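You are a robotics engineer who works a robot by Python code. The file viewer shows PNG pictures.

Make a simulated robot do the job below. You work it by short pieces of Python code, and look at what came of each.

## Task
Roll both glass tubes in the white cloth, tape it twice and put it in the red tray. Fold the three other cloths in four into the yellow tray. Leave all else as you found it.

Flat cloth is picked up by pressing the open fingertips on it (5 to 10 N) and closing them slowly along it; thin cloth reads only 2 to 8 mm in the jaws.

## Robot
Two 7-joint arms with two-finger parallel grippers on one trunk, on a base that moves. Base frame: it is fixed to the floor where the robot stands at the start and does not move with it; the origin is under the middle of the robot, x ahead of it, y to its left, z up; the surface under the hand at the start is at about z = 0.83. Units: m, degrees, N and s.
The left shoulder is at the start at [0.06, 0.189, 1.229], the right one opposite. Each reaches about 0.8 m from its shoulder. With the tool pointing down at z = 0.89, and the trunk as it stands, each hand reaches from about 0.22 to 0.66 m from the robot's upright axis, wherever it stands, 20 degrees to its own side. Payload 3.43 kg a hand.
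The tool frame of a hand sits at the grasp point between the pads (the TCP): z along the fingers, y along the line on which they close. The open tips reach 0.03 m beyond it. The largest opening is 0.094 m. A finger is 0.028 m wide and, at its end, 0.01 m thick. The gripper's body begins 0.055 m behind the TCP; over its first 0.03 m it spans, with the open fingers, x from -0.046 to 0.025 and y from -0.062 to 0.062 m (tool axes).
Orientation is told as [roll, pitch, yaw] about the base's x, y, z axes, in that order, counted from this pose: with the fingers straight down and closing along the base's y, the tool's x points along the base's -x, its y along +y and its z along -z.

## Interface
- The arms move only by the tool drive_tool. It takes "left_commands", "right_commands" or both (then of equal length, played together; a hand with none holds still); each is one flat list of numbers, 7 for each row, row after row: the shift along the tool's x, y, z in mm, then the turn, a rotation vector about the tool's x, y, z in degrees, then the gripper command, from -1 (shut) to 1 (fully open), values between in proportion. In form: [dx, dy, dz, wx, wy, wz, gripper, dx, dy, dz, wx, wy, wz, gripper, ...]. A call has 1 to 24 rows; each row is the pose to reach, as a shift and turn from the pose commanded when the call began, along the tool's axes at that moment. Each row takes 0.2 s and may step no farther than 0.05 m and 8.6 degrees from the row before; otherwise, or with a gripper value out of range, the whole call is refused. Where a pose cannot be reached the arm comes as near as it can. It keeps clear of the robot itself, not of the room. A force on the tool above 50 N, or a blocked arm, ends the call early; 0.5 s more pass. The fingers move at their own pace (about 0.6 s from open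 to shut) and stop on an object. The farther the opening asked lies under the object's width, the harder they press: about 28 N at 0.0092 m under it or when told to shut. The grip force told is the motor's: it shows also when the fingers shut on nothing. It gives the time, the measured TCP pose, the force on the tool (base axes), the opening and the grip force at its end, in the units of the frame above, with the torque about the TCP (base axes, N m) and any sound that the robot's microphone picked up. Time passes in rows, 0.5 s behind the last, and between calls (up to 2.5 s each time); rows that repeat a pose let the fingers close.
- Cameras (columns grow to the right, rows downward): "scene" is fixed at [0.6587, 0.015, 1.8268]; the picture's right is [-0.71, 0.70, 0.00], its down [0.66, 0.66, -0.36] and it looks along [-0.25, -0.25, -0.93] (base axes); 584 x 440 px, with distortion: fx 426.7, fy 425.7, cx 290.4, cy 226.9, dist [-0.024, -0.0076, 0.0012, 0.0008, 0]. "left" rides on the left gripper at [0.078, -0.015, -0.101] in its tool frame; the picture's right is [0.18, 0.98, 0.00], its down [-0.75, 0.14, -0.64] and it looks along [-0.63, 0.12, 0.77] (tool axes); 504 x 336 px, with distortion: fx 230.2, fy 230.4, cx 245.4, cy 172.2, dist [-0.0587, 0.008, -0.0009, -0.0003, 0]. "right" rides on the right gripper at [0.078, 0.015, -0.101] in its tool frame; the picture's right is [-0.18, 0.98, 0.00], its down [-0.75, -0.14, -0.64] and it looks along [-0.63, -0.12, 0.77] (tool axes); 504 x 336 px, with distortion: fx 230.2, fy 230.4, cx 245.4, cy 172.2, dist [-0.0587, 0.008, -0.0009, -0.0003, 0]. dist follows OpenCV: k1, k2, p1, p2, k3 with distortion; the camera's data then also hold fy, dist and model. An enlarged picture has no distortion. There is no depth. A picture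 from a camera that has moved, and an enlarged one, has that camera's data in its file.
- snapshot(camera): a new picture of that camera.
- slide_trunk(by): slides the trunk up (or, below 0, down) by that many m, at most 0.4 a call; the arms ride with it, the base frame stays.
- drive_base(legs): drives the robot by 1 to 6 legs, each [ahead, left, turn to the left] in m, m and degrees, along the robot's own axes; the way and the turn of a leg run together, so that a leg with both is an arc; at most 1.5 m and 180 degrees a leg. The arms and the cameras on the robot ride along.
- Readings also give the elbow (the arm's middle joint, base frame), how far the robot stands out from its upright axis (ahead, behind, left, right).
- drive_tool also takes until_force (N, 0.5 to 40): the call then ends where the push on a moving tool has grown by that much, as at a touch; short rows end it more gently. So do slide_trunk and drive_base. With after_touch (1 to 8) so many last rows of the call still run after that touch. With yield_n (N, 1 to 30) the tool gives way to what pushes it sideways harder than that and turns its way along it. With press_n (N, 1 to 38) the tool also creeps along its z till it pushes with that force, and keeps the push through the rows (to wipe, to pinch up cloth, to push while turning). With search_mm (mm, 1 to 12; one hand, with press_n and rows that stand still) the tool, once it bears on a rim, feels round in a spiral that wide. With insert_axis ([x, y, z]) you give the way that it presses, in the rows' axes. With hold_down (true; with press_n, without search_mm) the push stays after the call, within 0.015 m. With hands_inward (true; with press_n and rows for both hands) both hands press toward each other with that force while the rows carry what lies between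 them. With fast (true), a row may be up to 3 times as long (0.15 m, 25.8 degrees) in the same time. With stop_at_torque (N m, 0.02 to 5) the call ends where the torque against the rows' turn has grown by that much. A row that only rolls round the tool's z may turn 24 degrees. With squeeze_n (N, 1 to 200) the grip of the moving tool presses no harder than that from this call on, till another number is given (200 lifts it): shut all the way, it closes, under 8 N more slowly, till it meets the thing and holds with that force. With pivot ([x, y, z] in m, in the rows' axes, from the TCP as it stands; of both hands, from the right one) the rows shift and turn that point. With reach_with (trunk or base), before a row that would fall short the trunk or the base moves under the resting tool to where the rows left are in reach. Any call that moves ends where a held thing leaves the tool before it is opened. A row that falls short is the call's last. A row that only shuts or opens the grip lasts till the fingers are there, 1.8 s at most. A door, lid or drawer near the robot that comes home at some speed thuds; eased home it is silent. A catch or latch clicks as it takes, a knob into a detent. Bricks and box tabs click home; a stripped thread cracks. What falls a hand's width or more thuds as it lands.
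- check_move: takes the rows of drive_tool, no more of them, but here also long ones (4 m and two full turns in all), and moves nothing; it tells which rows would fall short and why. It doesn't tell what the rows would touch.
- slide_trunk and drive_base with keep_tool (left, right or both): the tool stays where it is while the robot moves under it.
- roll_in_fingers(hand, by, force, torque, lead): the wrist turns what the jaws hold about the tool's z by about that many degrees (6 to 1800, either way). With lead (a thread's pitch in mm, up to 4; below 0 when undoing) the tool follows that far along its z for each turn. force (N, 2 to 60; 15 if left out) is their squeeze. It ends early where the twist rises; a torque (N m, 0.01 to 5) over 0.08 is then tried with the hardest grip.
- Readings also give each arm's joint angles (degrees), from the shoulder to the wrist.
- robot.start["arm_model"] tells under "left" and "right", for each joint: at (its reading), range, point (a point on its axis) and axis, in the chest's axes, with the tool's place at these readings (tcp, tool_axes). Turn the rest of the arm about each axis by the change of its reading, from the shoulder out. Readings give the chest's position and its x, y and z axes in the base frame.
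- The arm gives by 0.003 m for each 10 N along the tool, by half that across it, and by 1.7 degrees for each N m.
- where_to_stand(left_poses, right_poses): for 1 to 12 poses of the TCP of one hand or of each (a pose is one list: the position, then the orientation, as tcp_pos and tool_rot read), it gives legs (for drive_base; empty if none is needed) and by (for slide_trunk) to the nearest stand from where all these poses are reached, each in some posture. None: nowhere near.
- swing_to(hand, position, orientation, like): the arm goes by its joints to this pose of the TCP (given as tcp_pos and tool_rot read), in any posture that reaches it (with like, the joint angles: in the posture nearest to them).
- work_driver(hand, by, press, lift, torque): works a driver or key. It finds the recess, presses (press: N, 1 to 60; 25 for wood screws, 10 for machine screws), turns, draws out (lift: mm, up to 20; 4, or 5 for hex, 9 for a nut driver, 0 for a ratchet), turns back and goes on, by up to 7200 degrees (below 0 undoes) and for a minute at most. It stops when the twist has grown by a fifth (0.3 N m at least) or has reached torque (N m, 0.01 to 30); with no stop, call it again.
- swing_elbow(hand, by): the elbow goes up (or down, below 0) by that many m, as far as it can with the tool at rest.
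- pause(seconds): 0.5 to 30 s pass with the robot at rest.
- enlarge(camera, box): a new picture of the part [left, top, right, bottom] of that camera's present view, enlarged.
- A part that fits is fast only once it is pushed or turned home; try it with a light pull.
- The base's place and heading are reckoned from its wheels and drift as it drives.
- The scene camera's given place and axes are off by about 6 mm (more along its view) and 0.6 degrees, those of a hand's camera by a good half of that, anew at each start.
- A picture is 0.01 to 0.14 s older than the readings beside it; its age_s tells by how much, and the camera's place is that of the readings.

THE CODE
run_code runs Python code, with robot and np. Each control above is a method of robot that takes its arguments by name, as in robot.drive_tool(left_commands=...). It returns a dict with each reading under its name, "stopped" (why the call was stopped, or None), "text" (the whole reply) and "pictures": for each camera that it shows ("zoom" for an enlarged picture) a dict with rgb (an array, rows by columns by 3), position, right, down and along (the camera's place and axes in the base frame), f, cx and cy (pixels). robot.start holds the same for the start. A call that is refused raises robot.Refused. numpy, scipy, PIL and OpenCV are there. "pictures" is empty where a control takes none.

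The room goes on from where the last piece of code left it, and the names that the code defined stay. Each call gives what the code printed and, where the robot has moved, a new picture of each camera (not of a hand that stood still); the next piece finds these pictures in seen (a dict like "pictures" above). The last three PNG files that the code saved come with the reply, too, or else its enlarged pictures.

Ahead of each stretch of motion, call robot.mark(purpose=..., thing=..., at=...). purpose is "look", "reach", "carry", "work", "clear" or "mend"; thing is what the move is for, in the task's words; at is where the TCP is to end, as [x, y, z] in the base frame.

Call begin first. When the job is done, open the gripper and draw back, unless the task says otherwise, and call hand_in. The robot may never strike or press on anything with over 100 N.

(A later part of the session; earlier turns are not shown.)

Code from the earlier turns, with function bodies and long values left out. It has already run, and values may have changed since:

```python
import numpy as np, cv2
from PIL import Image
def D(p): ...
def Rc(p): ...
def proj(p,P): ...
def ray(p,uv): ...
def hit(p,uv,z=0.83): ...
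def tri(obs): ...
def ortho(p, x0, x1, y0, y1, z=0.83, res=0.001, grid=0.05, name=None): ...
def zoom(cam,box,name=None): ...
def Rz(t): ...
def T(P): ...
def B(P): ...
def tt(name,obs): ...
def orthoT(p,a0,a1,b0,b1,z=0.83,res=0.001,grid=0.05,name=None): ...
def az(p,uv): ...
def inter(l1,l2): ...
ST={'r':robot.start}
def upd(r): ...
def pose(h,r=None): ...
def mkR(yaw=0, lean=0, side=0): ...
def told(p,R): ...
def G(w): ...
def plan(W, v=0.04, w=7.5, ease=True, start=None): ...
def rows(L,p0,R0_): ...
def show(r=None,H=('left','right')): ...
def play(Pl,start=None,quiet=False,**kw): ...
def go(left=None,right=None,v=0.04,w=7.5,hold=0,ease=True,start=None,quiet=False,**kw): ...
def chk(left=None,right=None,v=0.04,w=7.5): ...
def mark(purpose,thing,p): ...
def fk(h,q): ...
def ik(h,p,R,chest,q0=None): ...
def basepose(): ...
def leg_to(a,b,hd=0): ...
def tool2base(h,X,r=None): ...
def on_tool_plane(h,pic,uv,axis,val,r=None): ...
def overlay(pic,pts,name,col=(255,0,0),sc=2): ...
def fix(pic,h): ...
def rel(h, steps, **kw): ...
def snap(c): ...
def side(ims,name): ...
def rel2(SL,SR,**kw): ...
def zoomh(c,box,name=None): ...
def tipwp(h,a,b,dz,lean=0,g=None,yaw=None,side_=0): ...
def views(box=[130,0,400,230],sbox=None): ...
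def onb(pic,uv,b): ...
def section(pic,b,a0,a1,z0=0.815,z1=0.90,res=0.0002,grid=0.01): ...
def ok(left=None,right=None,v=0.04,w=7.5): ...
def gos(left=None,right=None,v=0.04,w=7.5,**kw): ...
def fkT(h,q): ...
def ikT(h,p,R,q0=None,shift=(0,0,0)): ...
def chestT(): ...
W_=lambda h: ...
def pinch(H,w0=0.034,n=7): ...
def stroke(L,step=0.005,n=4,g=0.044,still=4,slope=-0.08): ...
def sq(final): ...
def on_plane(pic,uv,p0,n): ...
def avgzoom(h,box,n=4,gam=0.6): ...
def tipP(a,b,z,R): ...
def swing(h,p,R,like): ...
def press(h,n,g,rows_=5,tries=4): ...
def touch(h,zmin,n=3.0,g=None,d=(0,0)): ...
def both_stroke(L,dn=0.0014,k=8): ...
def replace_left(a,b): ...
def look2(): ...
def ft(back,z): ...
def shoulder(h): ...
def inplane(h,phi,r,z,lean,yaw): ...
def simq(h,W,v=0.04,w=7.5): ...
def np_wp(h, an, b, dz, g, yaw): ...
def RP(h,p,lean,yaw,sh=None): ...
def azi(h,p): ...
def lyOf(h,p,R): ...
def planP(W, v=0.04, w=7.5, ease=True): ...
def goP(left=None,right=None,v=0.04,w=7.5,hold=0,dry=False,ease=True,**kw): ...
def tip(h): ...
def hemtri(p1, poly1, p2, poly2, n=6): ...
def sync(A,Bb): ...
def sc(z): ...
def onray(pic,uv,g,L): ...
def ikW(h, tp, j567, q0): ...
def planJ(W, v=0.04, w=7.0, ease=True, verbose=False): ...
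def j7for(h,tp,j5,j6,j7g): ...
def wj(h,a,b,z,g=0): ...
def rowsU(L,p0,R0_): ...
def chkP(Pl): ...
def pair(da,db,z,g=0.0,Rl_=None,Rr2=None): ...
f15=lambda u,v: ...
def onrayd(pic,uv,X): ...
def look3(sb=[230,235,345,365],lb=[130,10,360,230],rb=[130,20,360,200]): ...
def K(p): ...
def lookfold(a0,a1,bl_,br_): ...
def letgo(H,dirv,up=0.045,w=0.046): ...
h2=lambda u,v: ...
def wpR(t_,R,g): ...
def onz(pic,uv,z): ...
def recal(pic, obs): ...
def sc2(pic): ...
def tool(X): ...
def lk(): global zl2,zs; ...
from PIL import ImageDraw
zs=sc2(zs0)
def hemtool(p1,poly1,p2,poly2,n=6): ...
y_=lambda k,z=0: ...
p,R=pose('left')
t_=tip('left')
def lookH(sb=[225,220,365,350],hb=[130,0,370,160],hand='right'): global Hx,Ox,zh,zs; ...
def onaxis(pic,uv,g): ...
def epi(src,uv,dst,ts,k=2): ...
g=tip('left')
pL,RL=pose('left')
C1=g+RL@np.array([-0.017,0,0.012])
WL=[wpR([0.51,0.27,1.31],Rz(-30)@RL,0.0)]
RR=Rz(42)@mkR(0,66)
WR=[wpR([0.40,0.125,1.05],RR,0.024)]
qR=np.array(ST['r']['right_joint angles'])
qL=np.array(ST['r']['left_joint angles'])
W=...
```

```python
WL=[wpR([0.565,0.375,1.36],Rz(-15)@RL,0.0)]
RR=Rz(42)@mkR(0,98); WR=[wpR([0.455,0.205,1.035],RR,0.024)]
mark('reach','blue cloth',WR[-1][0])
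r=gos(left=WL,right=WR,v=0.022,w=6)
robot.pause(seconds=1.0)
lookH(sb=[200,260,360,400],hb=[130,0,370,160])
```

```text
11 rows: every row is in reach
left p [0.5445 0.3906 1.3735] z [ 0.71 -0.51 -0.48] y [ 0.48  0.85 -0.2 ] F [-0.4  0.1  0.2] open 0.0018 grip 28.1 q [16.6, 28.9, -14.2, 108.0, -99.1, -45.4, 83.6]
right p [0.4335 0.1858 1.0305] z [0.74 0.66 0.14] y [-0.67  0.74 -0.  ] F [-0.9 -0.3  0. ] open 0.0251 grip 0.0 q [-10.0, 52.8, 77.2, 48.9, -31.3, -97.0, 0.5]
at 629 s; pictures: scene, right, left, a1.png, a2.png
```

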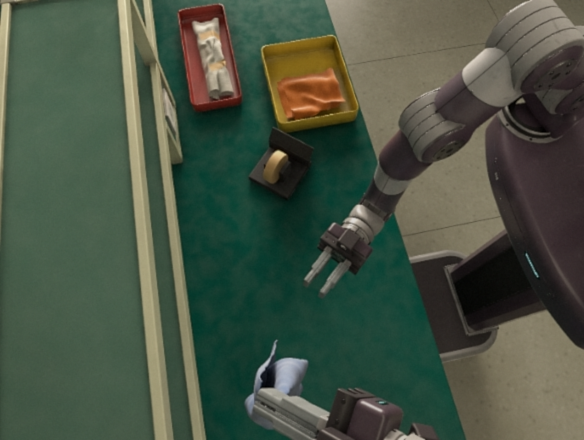

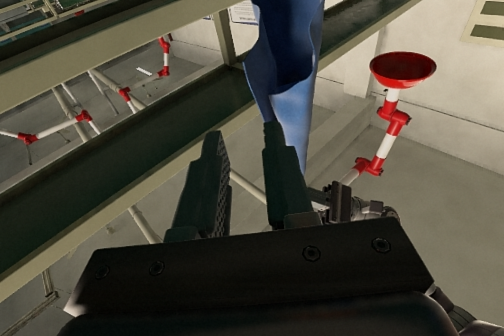

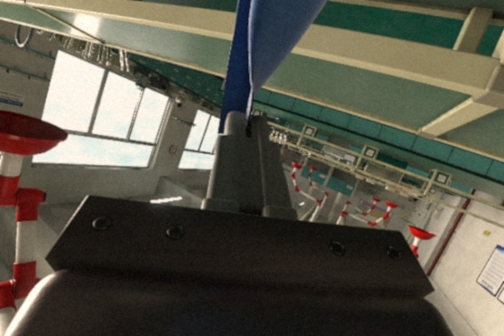

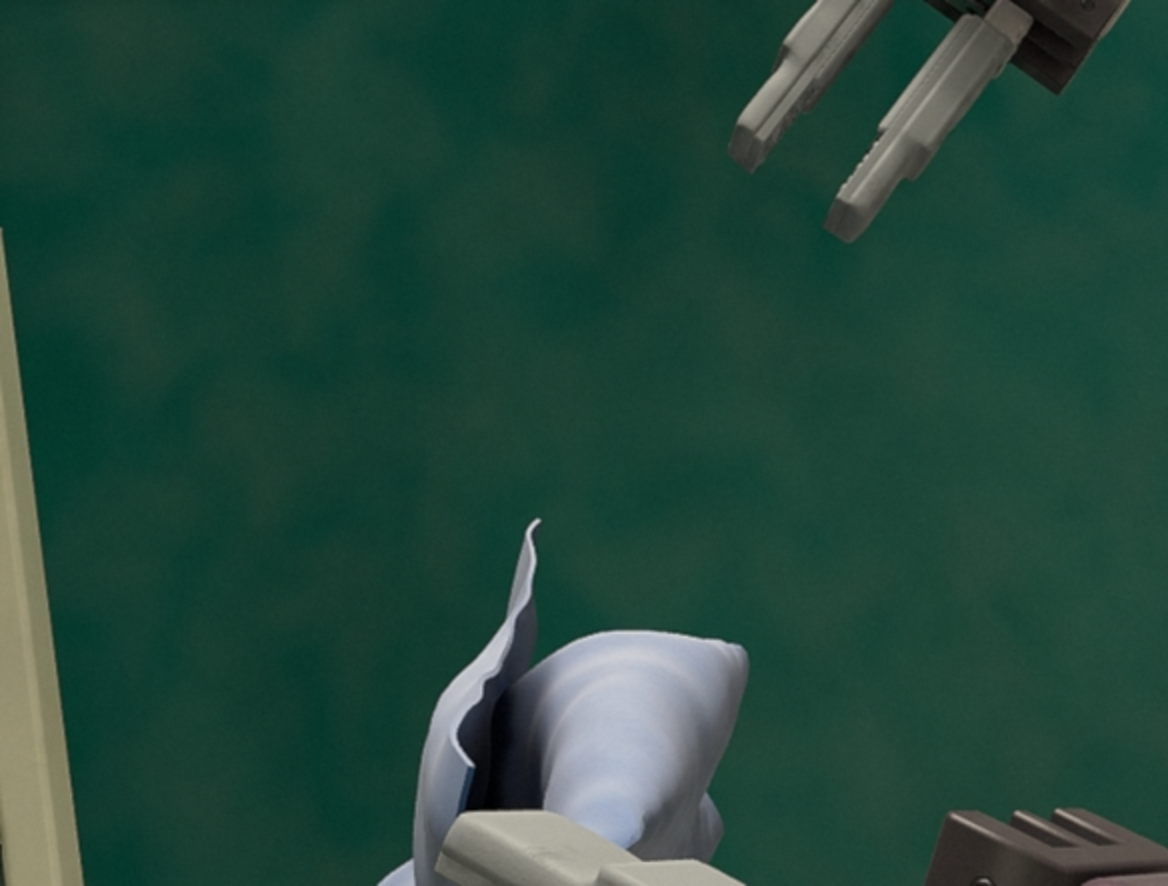

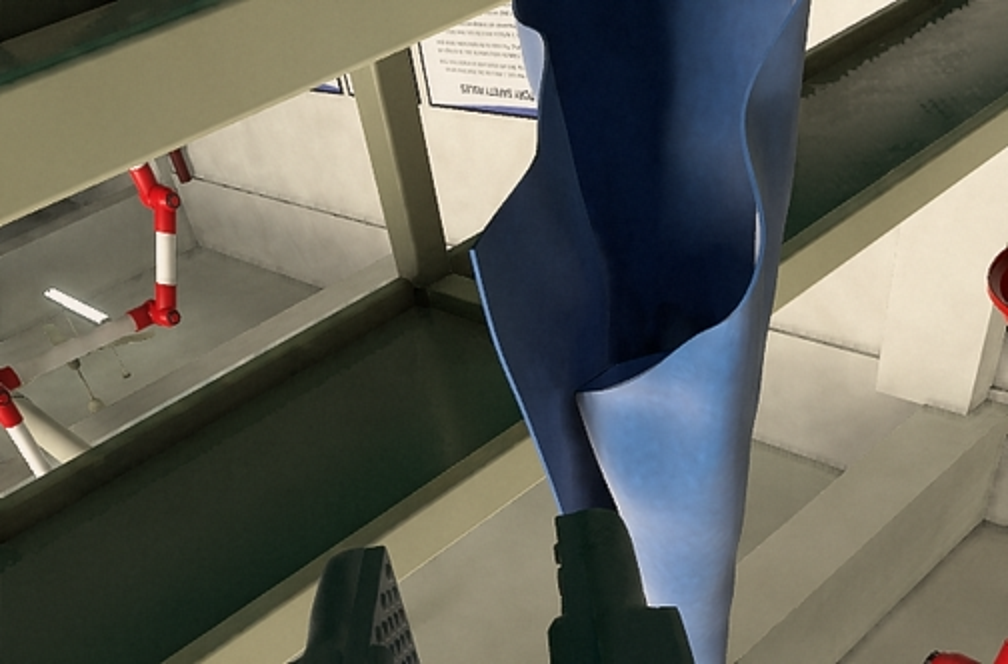

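```python
def setT(h):
    global p,R,t_
    p,R=pose(h); t_=tip(h)
setT('right')
zs0=sc(zoom('scene',[200,260,360,400]))
def over(pic,h,name,crop=None,k=2,size=(1168,886)):
    p,R=pose(h); t=tip(h); w=ST['r'][h+'_opening']/2
    im=Image.fromarray(pic['rgb']).resize(size); dr=ImageDraw.Draw(im)
    for y in (-w,w):
        P=[proj(pic,B(t+R@[x,y,z]))*k+0.5 for x,z in ((-0.014,-0.03),(-0.014,0),(0.014,0),(0.014,-0.03))]; dr.line([tuple(x) for x in P],fill='yellow' if y<0 else 'red'); print(y,np.round(P[1]),np.round(P[2]))
    if crop: im=im.crop(crop); im=im.resize((im.size[0]*3,im.size[1]*3),Image.BICUBIC)
    im.save(name)
over(zs0,'right','a1.png',crop=(680,20,980,270))
tt('C4',[(zs0,h2(540,520)),(zh,h2(472,250))]); tt('C4 sc2',[(zs,h2(540,520)),(zh,h2(472,250))])
hemtri(zh,[h2(475,245),h2(535,160),h2(545,50)],zs0,[h2(540,520),h2(535,580),h2(537,630),h2(525,680)],n=4)
hemtri(zh,[h2(472,250),h2(490,325),h2(520,400),h2(555,500)],zs0,[h2(540,520),h2(527,535),h2(532,570),h2(518,625),h2(485,690),h2(455,735)],n=4)
```

```text
-0.01255 [779. 130.] [768. 162.]
0.01255 [849. 180.] [835. 210.]
C4 [0.5524 0.2903 1.0298] [array([2.3, 2.1]), array([-3.3,  1.2])]
C4 sc2 [0.5493 0.286  1.028 ] [array([4.1, 3.8]), array([-6. ,  2.1])]
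[237. 122.] [0.556 0.296 1.031] 0.0
[258.  93.] [0.56  0.318 1.025] 0.0
[269.  60.] [0.565 0.331 1.014] 8.4
[272.  25.] [0.564 0.332 0.999] 20.2
[236. 125.] [0.558 0.297 1.033] 0.2
[247. 167.] [0.557 0.299 1.057] 0.3
[263. 208.] [0.557 0.305 1.087] 0.3
[277. 250.] [0.557 0.311 1.122] 0.3
at 630 s; pictures: a1.png
```

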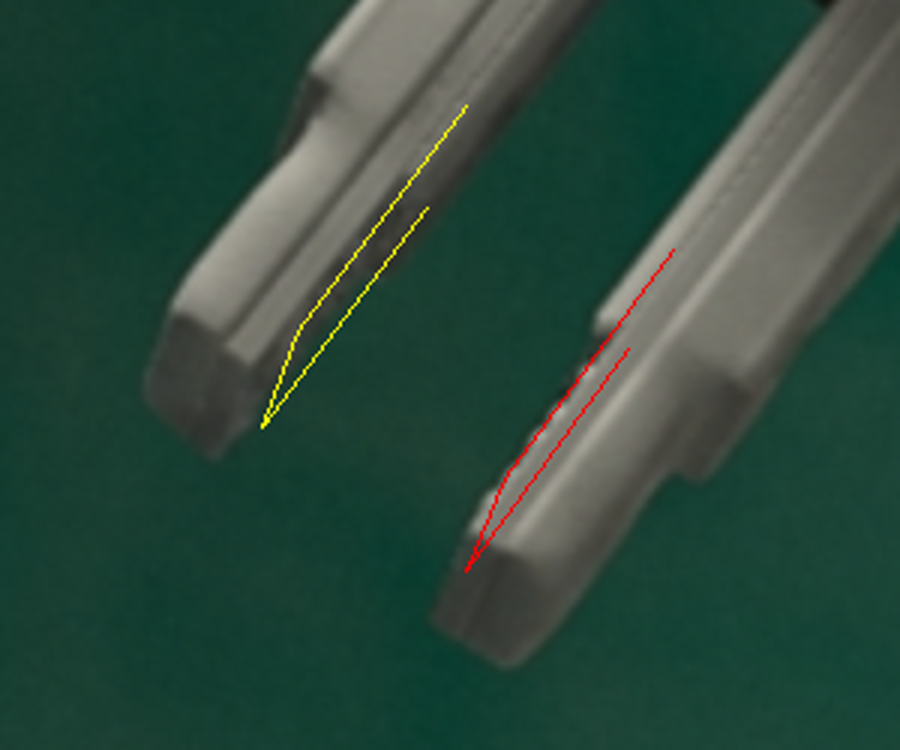

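```python
_,Dsc=recal(zs0,[(h2(794,184.7),t_)]); print(Dsc)
zs=sc2(zs0); C4=T(tt('C4',[(zs,h2(540,520)),(zh,h2(472,250))]))
RR=Rz(57)@mkR(0,110); hz=np.array([np.cos(np.radians(57)),np.sin(np.radians(57)),0])
tg=C4+RR[:,2]*0.025
WR=[wpR(C4-hz*0.022+[0,0,0.002],RR,0.024)]
chk(right=WR+[wpR(tg,RR,0.024)]); print(ikT('right',*wpR(tg,RR,0)[:2],np.array(ST['r']['right_joint angles'])))
mark('reach','blue cloth',WR[-1][0])
r=gos(right=WR,v=0.02,w=5)
lookH(sb=[230,290,330,380],hb=[160,40,340,160]); setT('right')
```

```text
[-0.0048 -0.0031  0.0011]
C4 [0.5478 0.2867 1.0276] [array([2.1, 1.9]), array([-3.1,  1.1])]
5 rows: every row is in reach
(array([-15.,  96.,  31.,  23., -38., -86.,  20.]), 0.0)
7 rows: every row is in reach
right p [0.5206 0.2452 1.0189] z [0.51 0.79 0.34] y [-0.84  0.55  0.  ] F [-1.1 -0.3  0.2] open 0.0251 grip 0.1 q [-11.4, 88.4, 43.9, 21.8, -41.5, -91.2, 18.1]
at 632 s; pictures: scene, right, a1.png, a2.png
```

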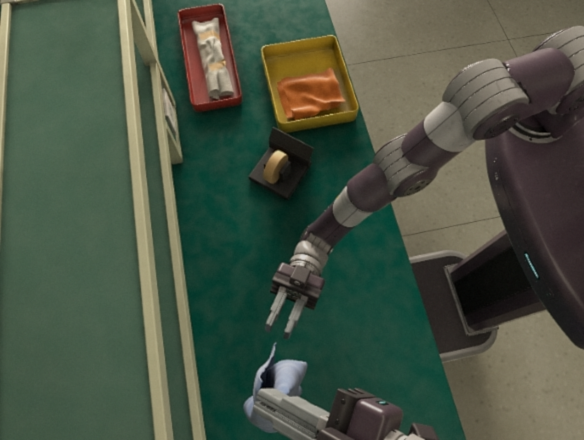

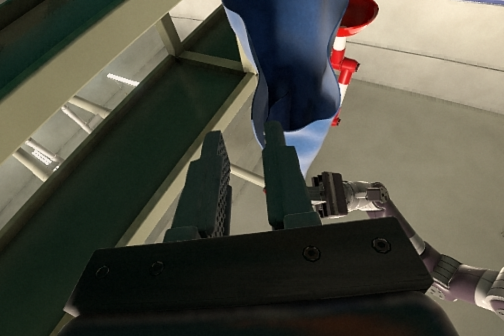

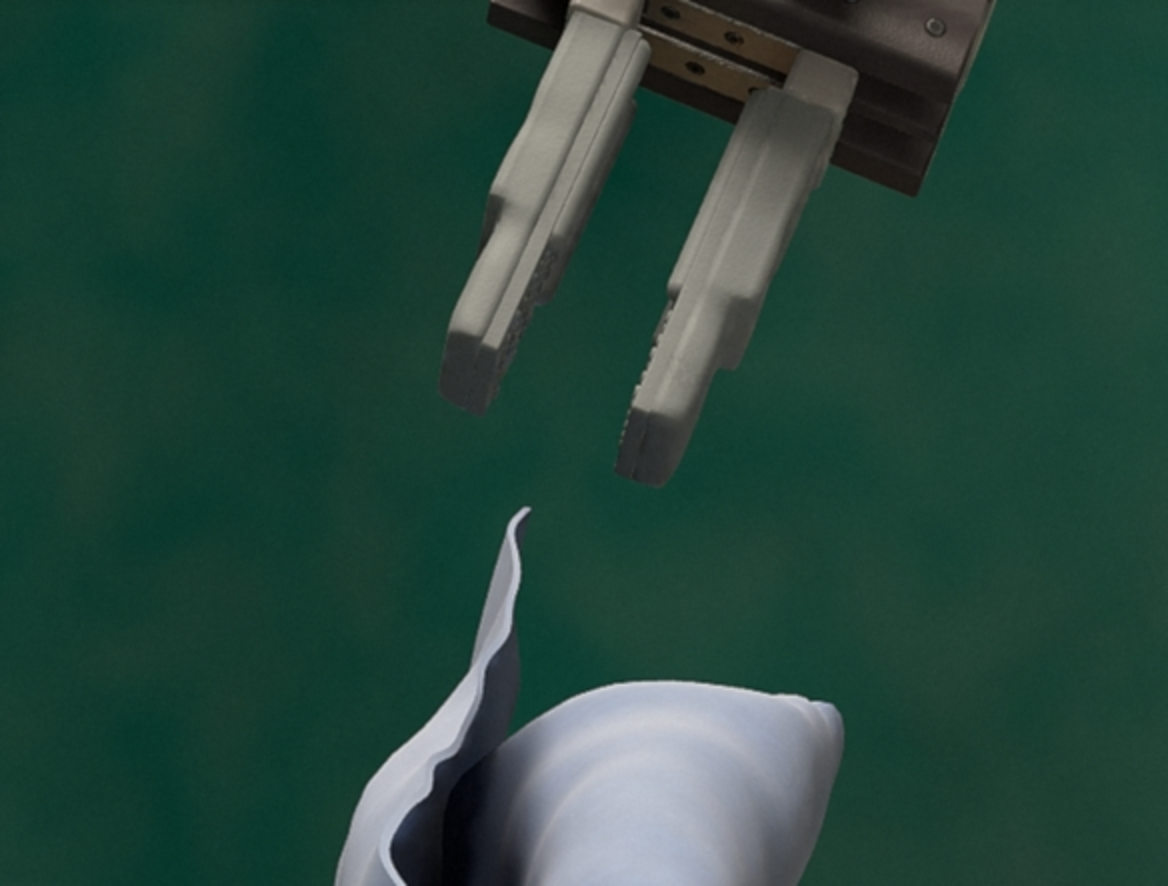

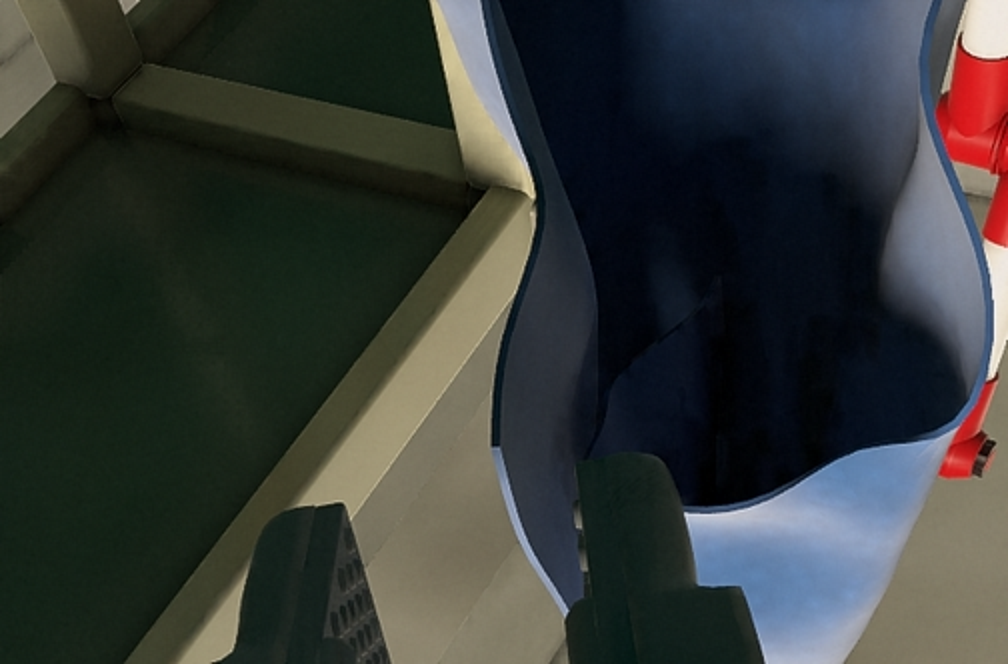

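```python
zs0=sc(zoom('scene',[230,290,330,380])); _,Dsc=recal(zs0,[(h2(557.5,410),t_)]); print(Dsc); zs=sc2(zs0)
C4=T(tt('C4',[(zs,h2(528,509)),(zh,h2(496,447))])); print(tool(C4))
hemtool(zh,[h2(497,440),h2(505,330),h2(538,220)],zs,[h2(528,509),h2(505,560),h2(490,610),h2(470,670)],n=3)
tg=C4+R[:,2]*0.024+R[:,0]*(-0.001)
WR=[wpR(tg,R,0.024)]
mark('reach','blue cloth',WR[-1][0])
r=gos(right=WR,v=0.014)
lookH(sb=[230,290,330,380],hb=[160,60,340,180]); setT('right')
```

```text
[-0.0061 -0.0028  0.0003]
C4 [0.5445 0.2858 1.0307] [array([0.9, 0.6]), array([-1.5,  0.6])]
[ 5.1  2.2 18.2]
[496. 440.] [508. 553.] [0.55  0.293 1.039] [ 0.4  2.  29.7] 0.1
[505. 327.] [470. 670.] [0.56  0.313 1.039] [ 7.9  4.1 49.9] 6.5
[538. 220.] [470. 670.] [0.557 0.314 1.022] [24.1  7.1 43.5] 41.9
5 rows: every row is in reach
right p [0.5414 0.2807 1.0301] z [0.51 0.79 0.34] y [-0.84  0.55  0.  ] F [-0.6 -0.4  0. ] open 0.0251 grip 0.1 q [-15.4, 91.6, 37.4, 19.7, -38.0, -85.7, 20.0]
at 633 s; pictures: scene, right, a1.png, a2.png
```

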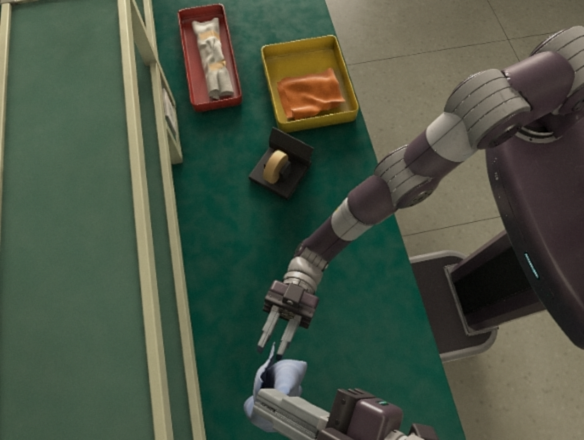

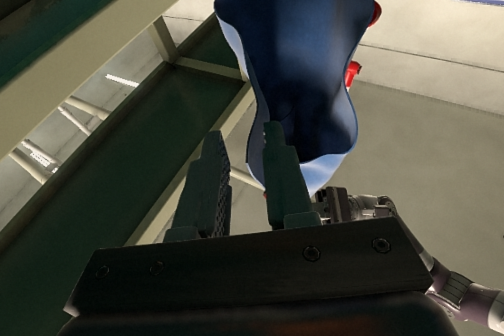

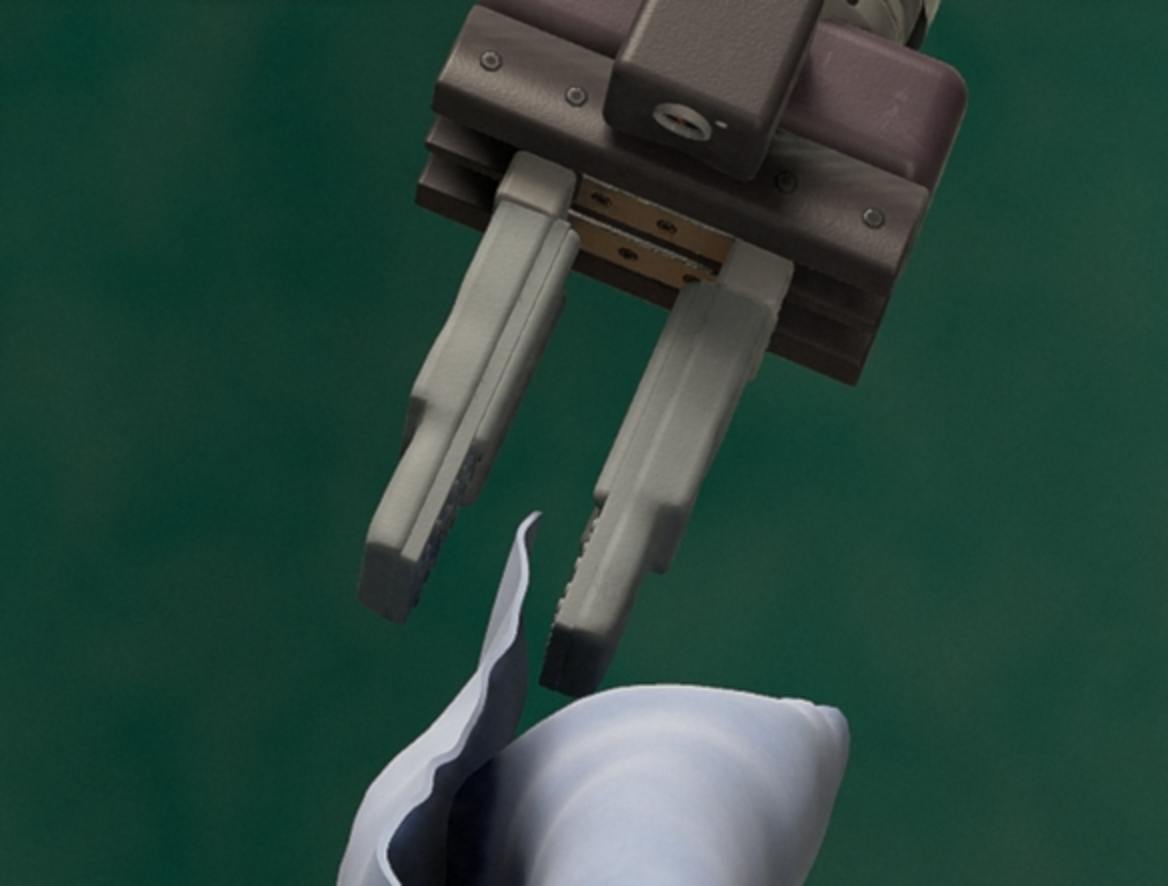

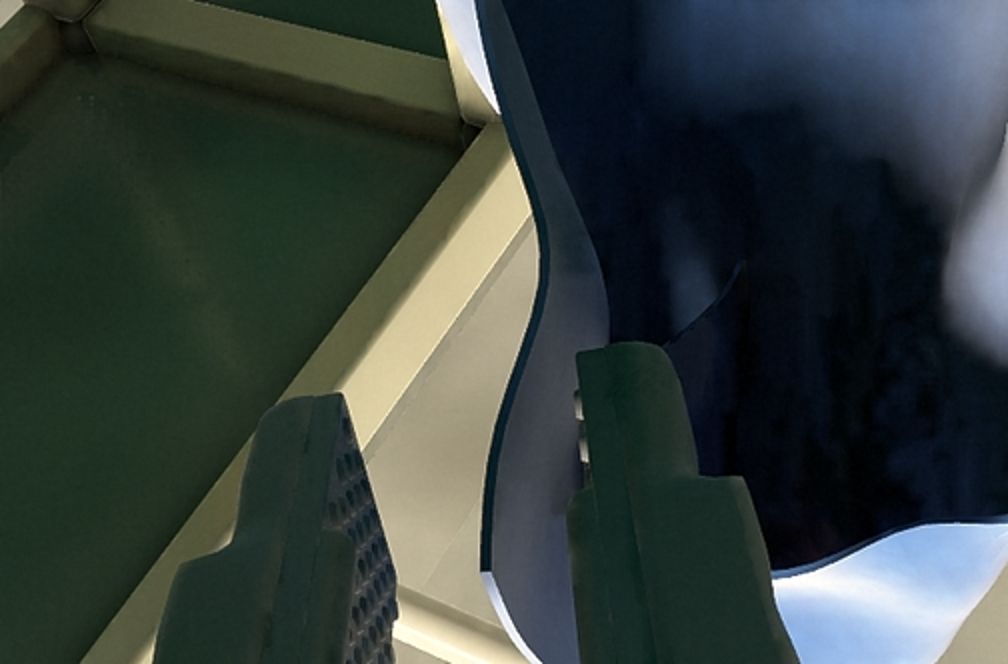

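```python
mark('reach','blue cloth',p)
y_=lambda k,z=0:R@np.array([0,k,z])
r=rel('right',[(y_(0.001),0.012),(y_(0.002),0.003),(y_(0.002),0.0),(y_(0.002),0.0)])
assert r['right_opening']>0.001
WR=[wpR([0.55,0.23,1.12],Rz(42)@mkR(0,88),0),wpR([0.54,0.15,1.22],Rz(22)@mkR(0,62),0)]
WL=[wpR([0.55,0.41,1.31],Rz(-38)@mkR(8,62),0),wpR([0.53,0.435,1.24],Rz(-30)@mkR(3,62),0)]
mark('carry','blue cloth',WR[-1][0])
r=gos(left=WL,right=WR,v=0.024,w=6)
robot.pause(seconds=0.8)
lookH(sb=[190,190,390,440],hb=[100,0,504,270])
```

```text
right p [0.5392 0.2812 1.0302] z [0.51 0.79 0.34] y [-0.84  0.55 -0.  ] F [-0.6 -0.2 -0.1] open 0.002 grip 27.6 q [-15.6, 91.1, 38.1, 20.0, -37.9, -86.0, 19.3]
12 rows: every row is in reach
left p [0.5073 0.4478 1.2542] z [ 0.76 -0.45 -0.47] y [ 0.48  0.87 -0.05] F [-0.2 -0.   0.3] open 0.0018 grip 27.9 q [25.2, 33.1, -3.7, 118.1, -77.4, -48.8, 39.3]
right p [0.5159 0.1396 1.234 ] z [ 0.82  0.34 -0.47] y [-0.38  0.93  0.  ] F [-0.7  0.   0. ] open 0.002 grip 28.2 q [-11.5, -3.4, 59.3, 86.7, -21.3, -25.9, 14.6]
at 640 s; pictures: scene, right, left, a1.png, a2.png
```

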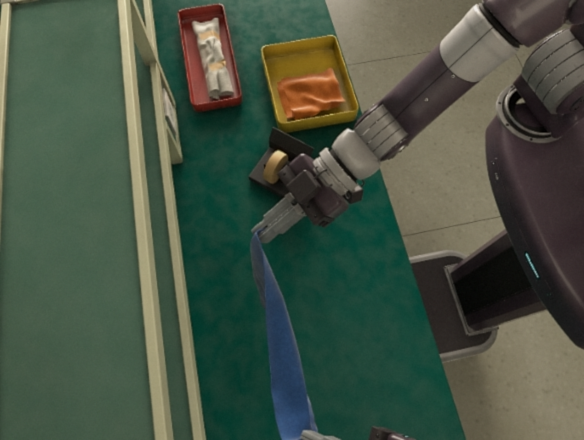

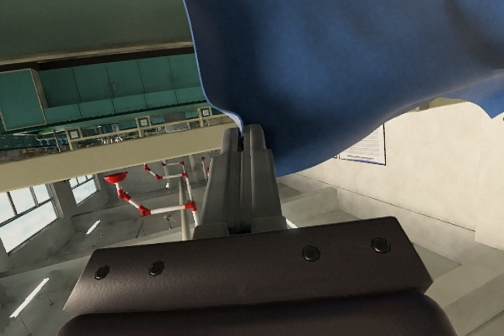

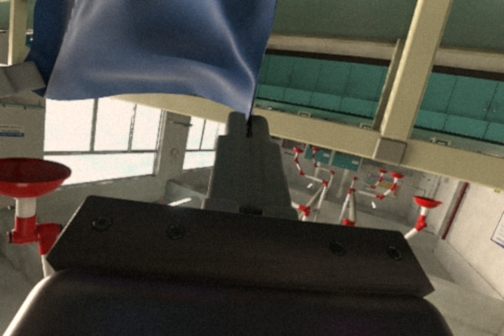

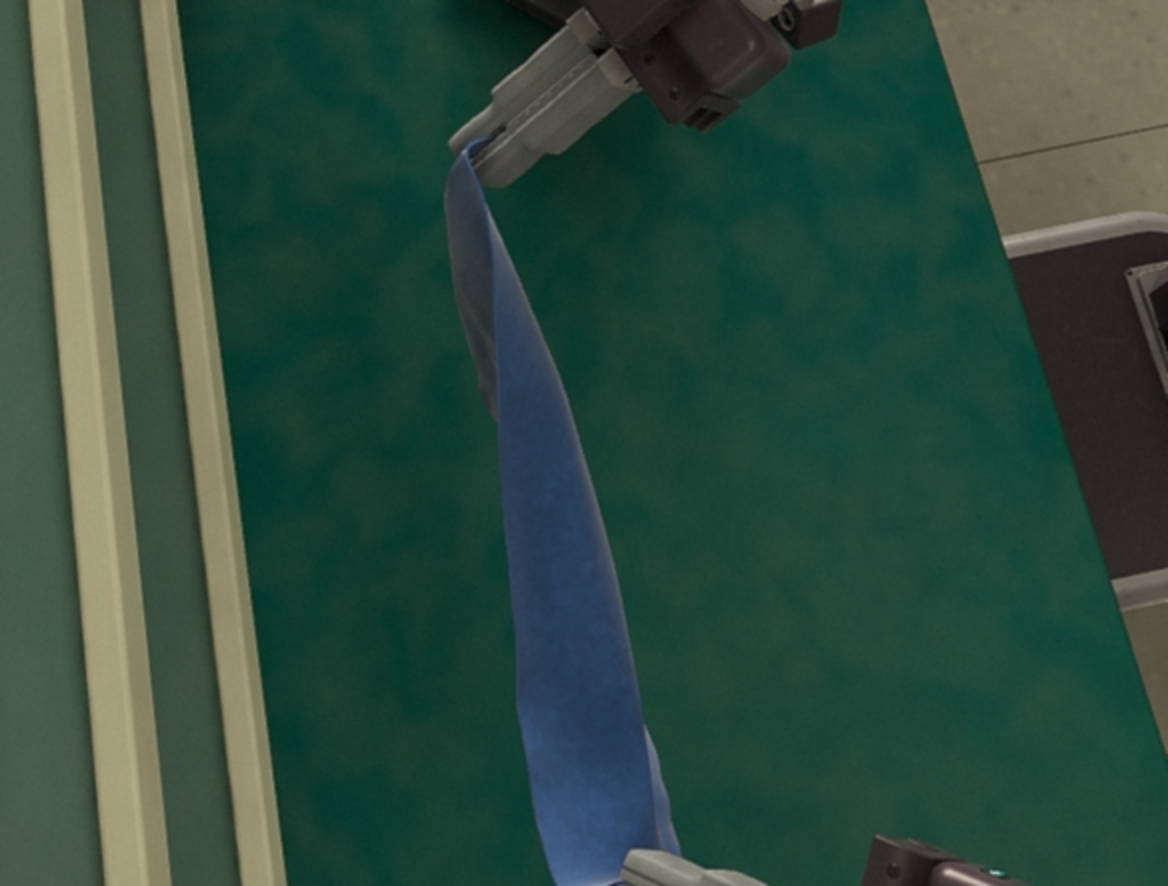

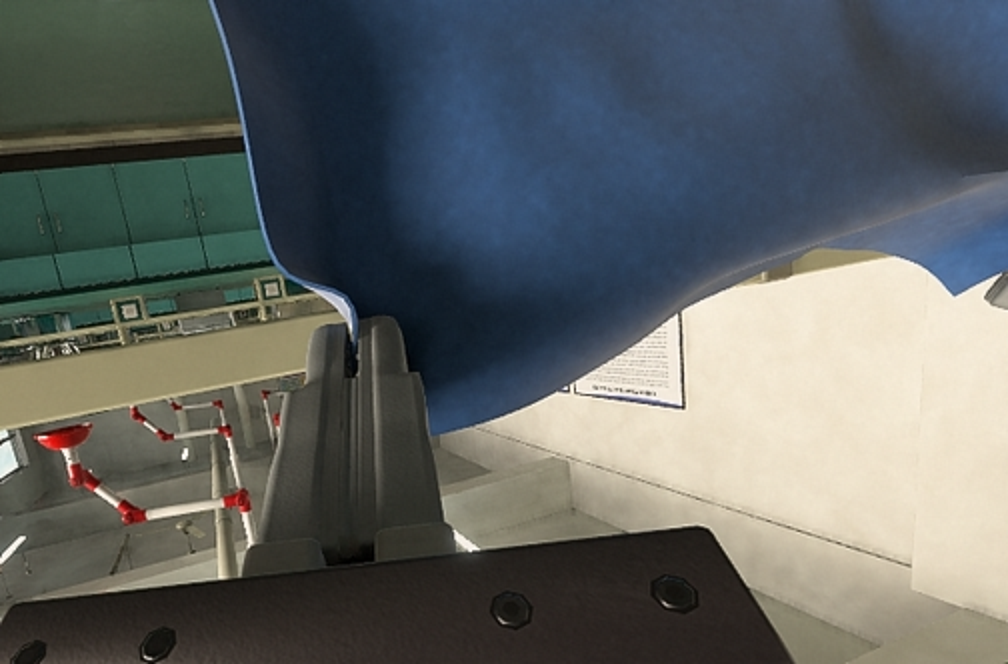

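```python
WR=[wpR([0.53,0.165,1.28],Rz(12)@mkR(0,50),0),wpR([0.53,0.175,1.32],Rz(5)@mkR(0,42),0)]
WL=[wpR([0.57,0.38,1.12],Rz(-28)@mkR(0,64),0),wpR([0.58,0.285,1.04],Rz(-28)@mkR(0,66),0)]
mark('carry','blue cloth',WR[-1][0])
r=gos(left=WL,right=WR,v=0.028,w=6)
setT('left')
WL=[wpR(t_-R[:,2]*0.004,R,0.024),wpR([0.50,0.315,1.06],Rz(-22)@mkR(0,66),0.024),wpR([0.385,0.25,1.06],Rz(-14)@mkR(0,70),0.024)]
mark('clear','blue cloth',WL[-1][0])
rel('left',[([0,0,0],0.012),([0,0,0],0.024)])
r=gos(left=WL[1:],v=0.03)
robot.pause(seconds=1.0)
lookH(sb=[220,200,400,350],hb=[130,0,370,160],hand='left')
```

```text
11 rows: right hand would fall short: row 7 (row 7: the arm can't take that pose from this posture; short by 0.007 m and 1.0 degrees; another posture of the arm reaches the last pose; with reach_with the robot looks for a place from which the rows are in reach)
Traceback (most recent call last):
  File "code287", line 4, in <module>
    r=gos(left=WL,right=WR,v=0.028,w=6)
  File "code30", line 5, in gos
    if not ok(left,right,v,w): raise RuntimeError('not in reach, nothing moved')
                               ^^^^^^^^^^^^^^^^^^^^^^^^^^^^^^^^^^^^^^^^^^^^^^^^^
RuntimeError: not in reach, nothing moved
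at 640 s; pictures: scene
```

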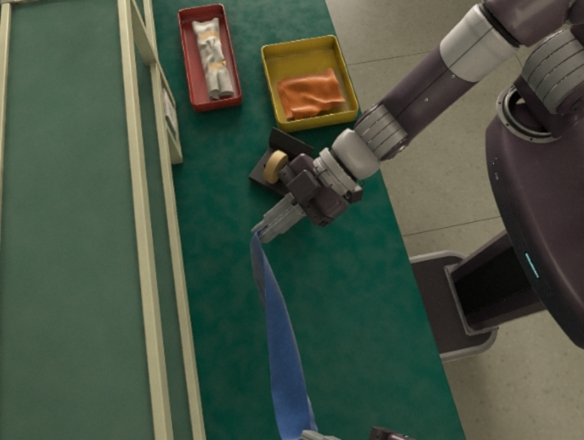

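```python
WL=[wpR([0.57,0.38,1.11],Rz(-28)@mkR(0,64),0),wpR([0.58,0.285,1.025],Rz(-28)@mkR(0,66),0)]
for az,ln in [(3,62),(8,60),(3,68),(12,55)]:
    WR=[wpR([0.53,0.165,1.27],Rz((az+22)/2)@mkR(0,(ln+62)/2),0),wpR([0.53,0.175,1.305],Rz(az)@mkR(0,ln),0)]
    print(az,ln,ikT('right',WR[-1][0],WR[-1][1],np.array(ST['r']['right_joint angles']))); chk(left=WL,right=WR,v=0.028,w=6)
```

```text
3 62 (array([-28.,   5.,  26., 104.,  58., -26., -43.]), 0.0)
11 rows: every row is in reach
8 60 (array([-25.,   5.,  24., 105.,  49., -20., -39.]), 0.0)
11 rows: every row is in reach
3 68 (array([-28.,   1.,  36., 101.,  48., -33., -32.]), 0.0)
11 rows: every row is in reach
12 55 (array([-22.,  11.,  11., 110.,  52., -11., -46.]), 0.0)
11 rows: every row is in reach
at 640 s; pictures: scene
```

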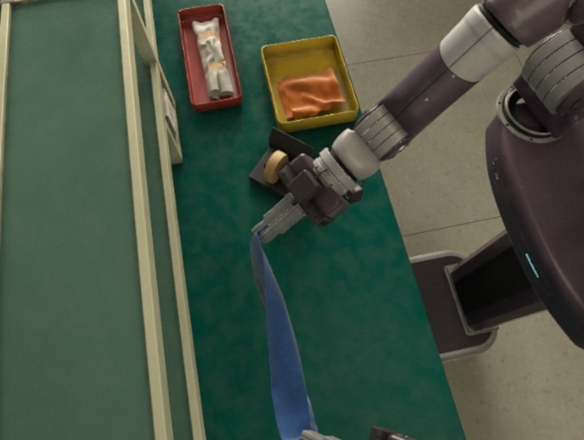

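```python
WR=[wpR([0.53,0.165,1.27],Rz(12)@mkR(0,62),0),wpR([0.53,0.175,1.305],Rz(3)@mkR(0,62),0)]
mark('carry','blue cloth',WR[-1][0])
r=gos(left=WL,right=WR,v=0.028,w=6)
WL=[wpR([0.52,0.315,1.04],Rz(-24)@mkR(0,66),0.024),wpR([0.39,0.25,1.06],Rz(-16)@mkR(0,70),0.024)]
mark('clear','blue cloth',WL[-1][0])
rel('left',[([0,0,0],0.012),([0,0,0],0.024)])
r=gos(left=WL,v=0.03)
robot.pause(seconds=1.0)
lookH(sb=[220,200,400,350],hb=[130,0,370,160],hand='left')
```

```text
11 rows: every row is in reach
left p [0.5558 0.2957 1.0422] z [ 0.81 -0.44 -0.39] y [ 0.47  0.88 -0.  ] F [-2.3 -4.  13.6] open 0.002 grip 28.0 q [0.5, 62.8, 12.6, 97.5, -31.0, -60.9, 4.1]
right p [0.5034 0.1735 1.3127] z [ 0.87  0.05 -0.49] y [-0.06  1.    0.  ] F [  1.2   4.1 -13.2] open 0.002 grip 27.7 q [-27.7, 3.0, 31.1, 100.4, 60.9, -25.0, -45.5]
left p [0.5562 0.2955 1.0413] z [ 0.81 -0.43 -0.39] y [ 0.47  0.88 -0.  ] F [-0.4  0.2  0.5] open 0.024 grip 0.0 q [0.4, 62.9, 12.7, 97.4, -30.7, -61.3, 4.1]
9 rows: every row is in reach
left p [0.3628 0.2591 1.0691] z [ 0.9  -0.26 -0.36] y [0.28 0.96 0.01] F [-0.5  0.2  0.4] open 0.024 grip 0.1 q [-22.8, 49.1, 35.0, 126.4, 5.8, -99.3, 2.5]
at 649 s; pictures: scene, right, left, a1.png, a2.png
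```

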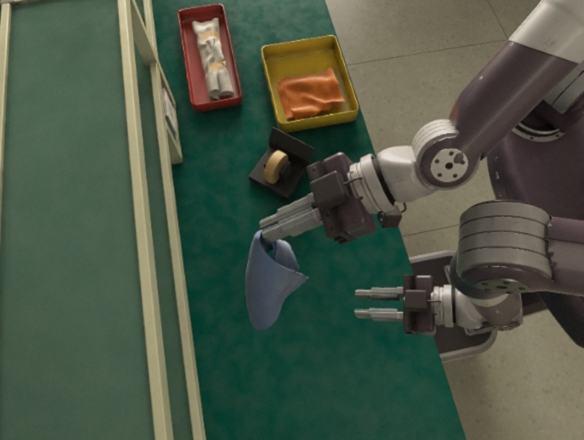

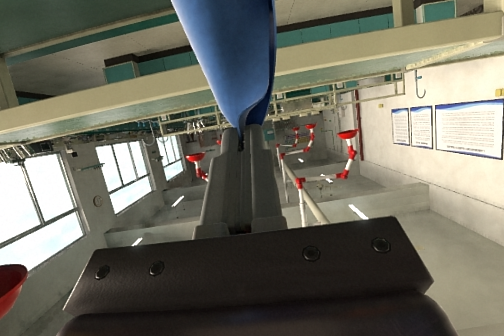

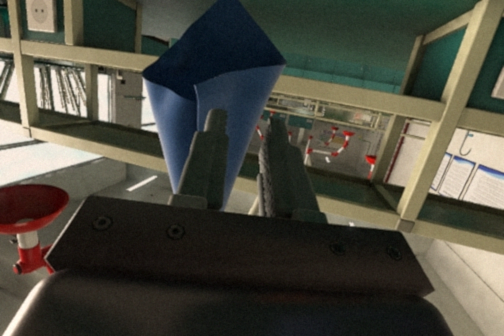

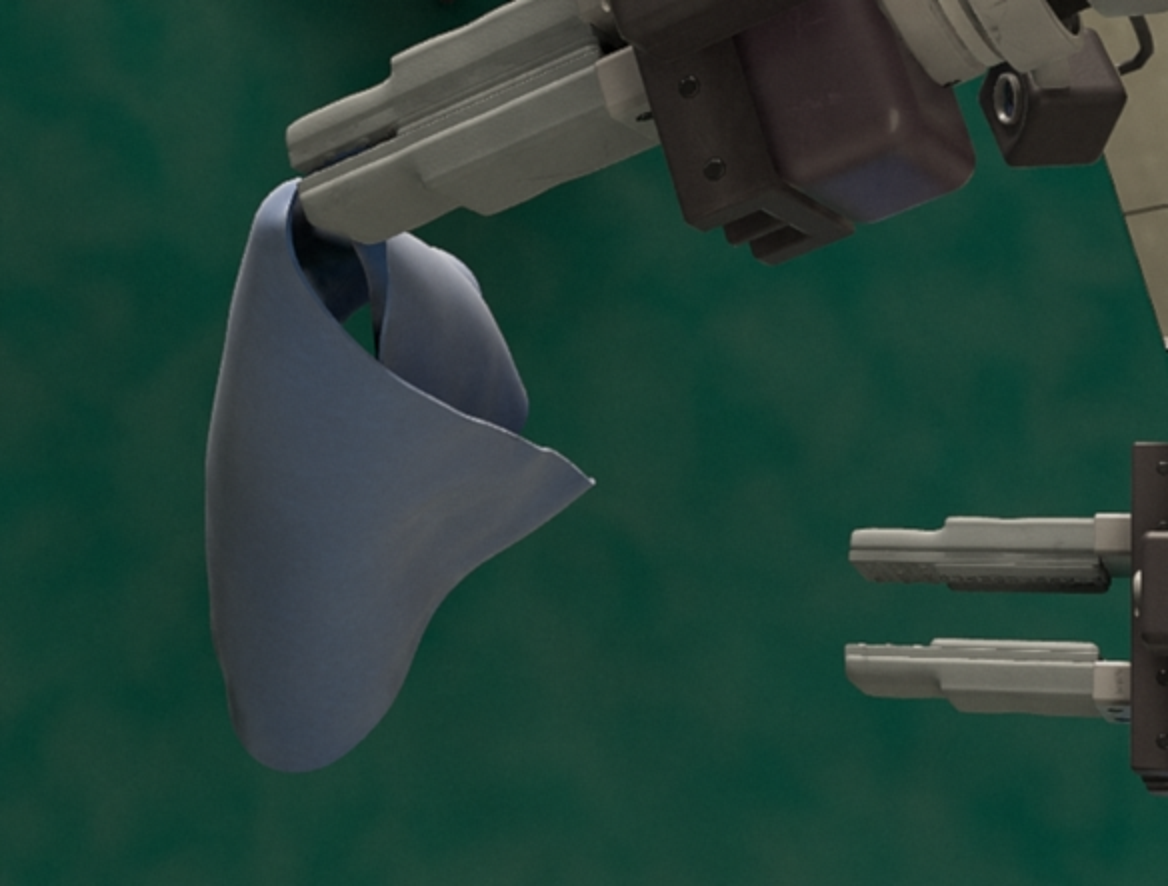

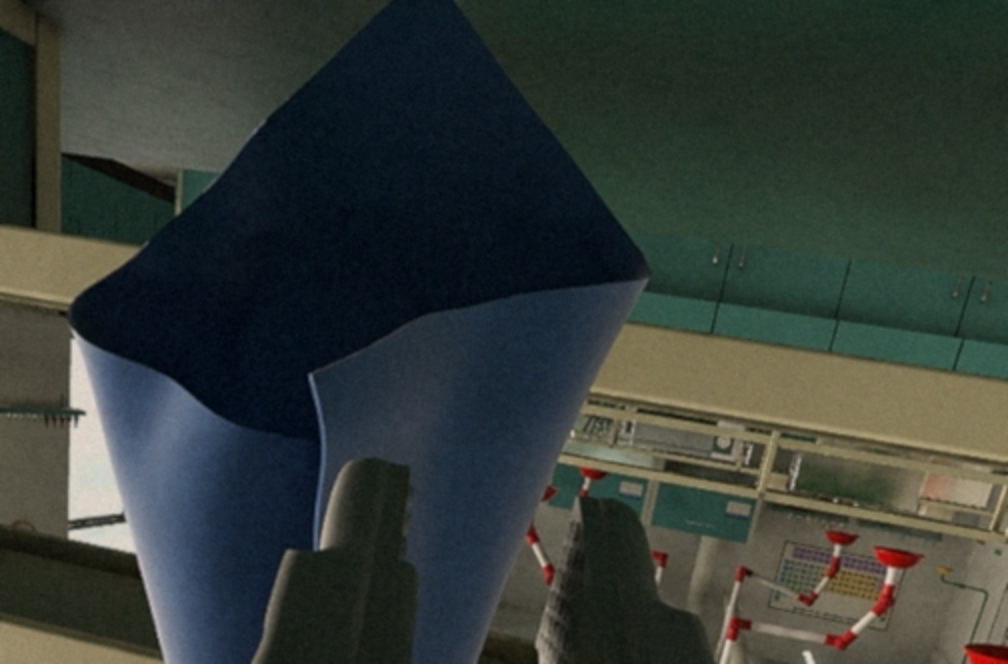

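```python
setT('left'); zs0=sc(zoom('scene',[220,200,400,350])); over(zs0,'left','a1.png',crop=(800,480,1100,730))
C1=T(tt('C1',[(zs0,h2(595,482)),(zh,h2(311,373))])); print(np.linalg.norm(C1-tip('right')))
hemtri(zh,[h2(311,373),h2(430,315),h2(520,293),h2(640,278)],zs0,[h2(595,482),h2(520,535),h2(450,590),h2(410,660),h2(370,740),h2(300,770)],n=5)
hemtri(zh,[h2(311,373),h2(322,440),h2(316,545)],zs0,[h2(595,482),h2(550,450),h2(460,410),h2(380,362)],n=3)
```

```text
-0.012 [852. 548.] [873. 569.]
0.012 [851. 626.] [871. 645.]
C1 [0.4588 0.1919 1.0332] [array([ 0.6, -3.2]), array([ 4.4, -0.4])]
0.28164545039086286
[155. 186.] [0.459 0.192 1.033] 8.6
[194. 167.] [0.481 0.201 1.021] 0.8
[234. 152.] [0.51  0.213 1.009] 0.6
[277. 144.] [0.529 0.232 0.999] 0.7
[320. 139.] [0.553 0.255 0.989] 0.1
[155. 186.] [0.467 0.186 1.034] 0.3
[160. 229.] [0.469 0.19  1.054] 0.1
[158. 272.] [0.483 0.186 1.078] 0.0
at 650 s; pictures: a1.png
```

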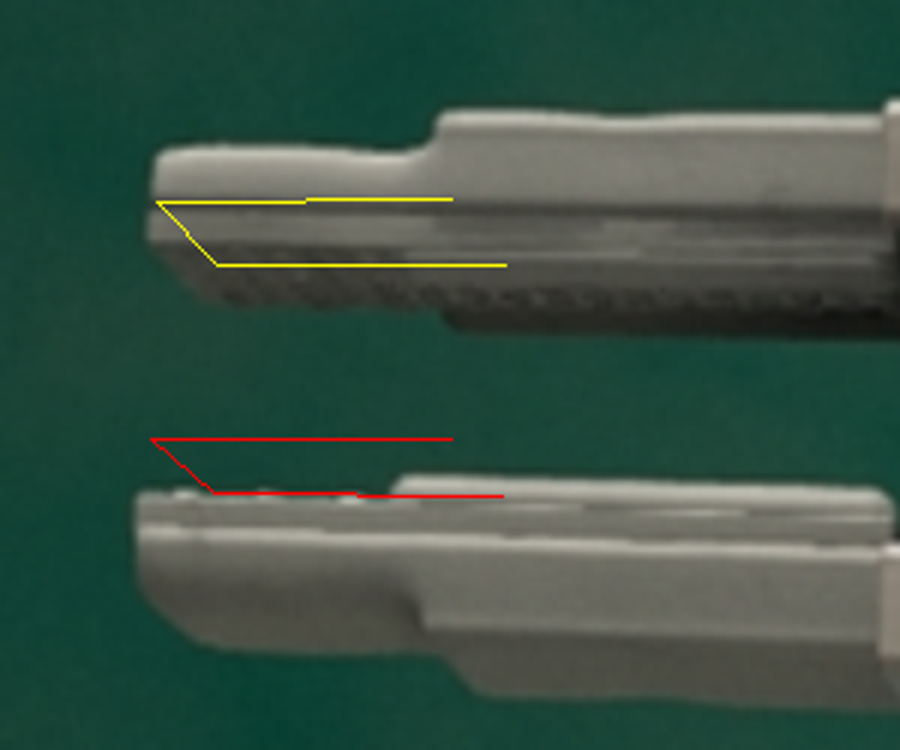

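```python
_,Dsc=recal(zs0,[(h2(847.5,603),t_+R@[-0.014,0,0])]); print(Dsc); zs=sc2(zs0)
C1=T(tt('C1',[(zs,h2(595,482)),(zh,h2(311,373))]))
RL2=Rz(14)@mkR(0,80)
pre=C1-RL2[:,2]*0.02-RL2[:,0]*0.008; tg=C1+RL2[:,2]*0.021-RL2[:,0]*0.009
qL=np.array(ST['r']['left_joint angles'])
for x in (pre,tg): print(ikT('left',*wpR(x,RL2,0)[:2],qL))
WL=[wpR(pre,RL2,0.024)]
chk(left=WL+[wpR(tg,RL2,0.024)],v=0.02,w=5)
```

```text
[-0.0022 -0.0044  0.0011]
C1 [0.4576 0.1898 1.0338] [array([-0.1,  0.6]), array([-0.9,  0. ])]
(array([-52.,  63.,  22.,  99.,  65., -82.,   4.]), 0.0)
(array([-46.,  66.,  20.,  95.,  59., -80.,   0.]), 0.0)
10 rows: every row is in reach
at 650 s; pictures: scene
```

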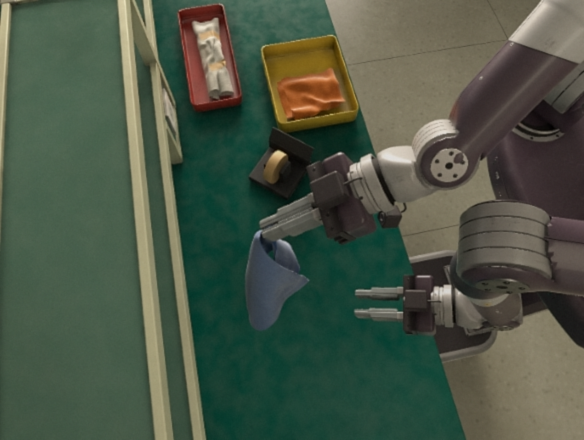

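```python
mark('reach','blue cloth',WL[-1][0])
r=gos(left=WL,v=0.02,w=5.5)
lookH(sb=[250,230,360,330],hb=[160,40,340,160],hand='left'); setT('left')
```

```text
7 rows: every row is in reach
left p [0.412  0.1781 1.0505] z [ 0.95  0.24 -0.18] y [-0.24  0.97 -0.  ] F [-0.6  0.1  0.7] open 0.024 grip 0.1 q [-51.9, 62.6, 22.6, 98.8, 64.8, -81.5, 3.8]
at 652 s; pictures: scene, left, a1.png, a2.png
```

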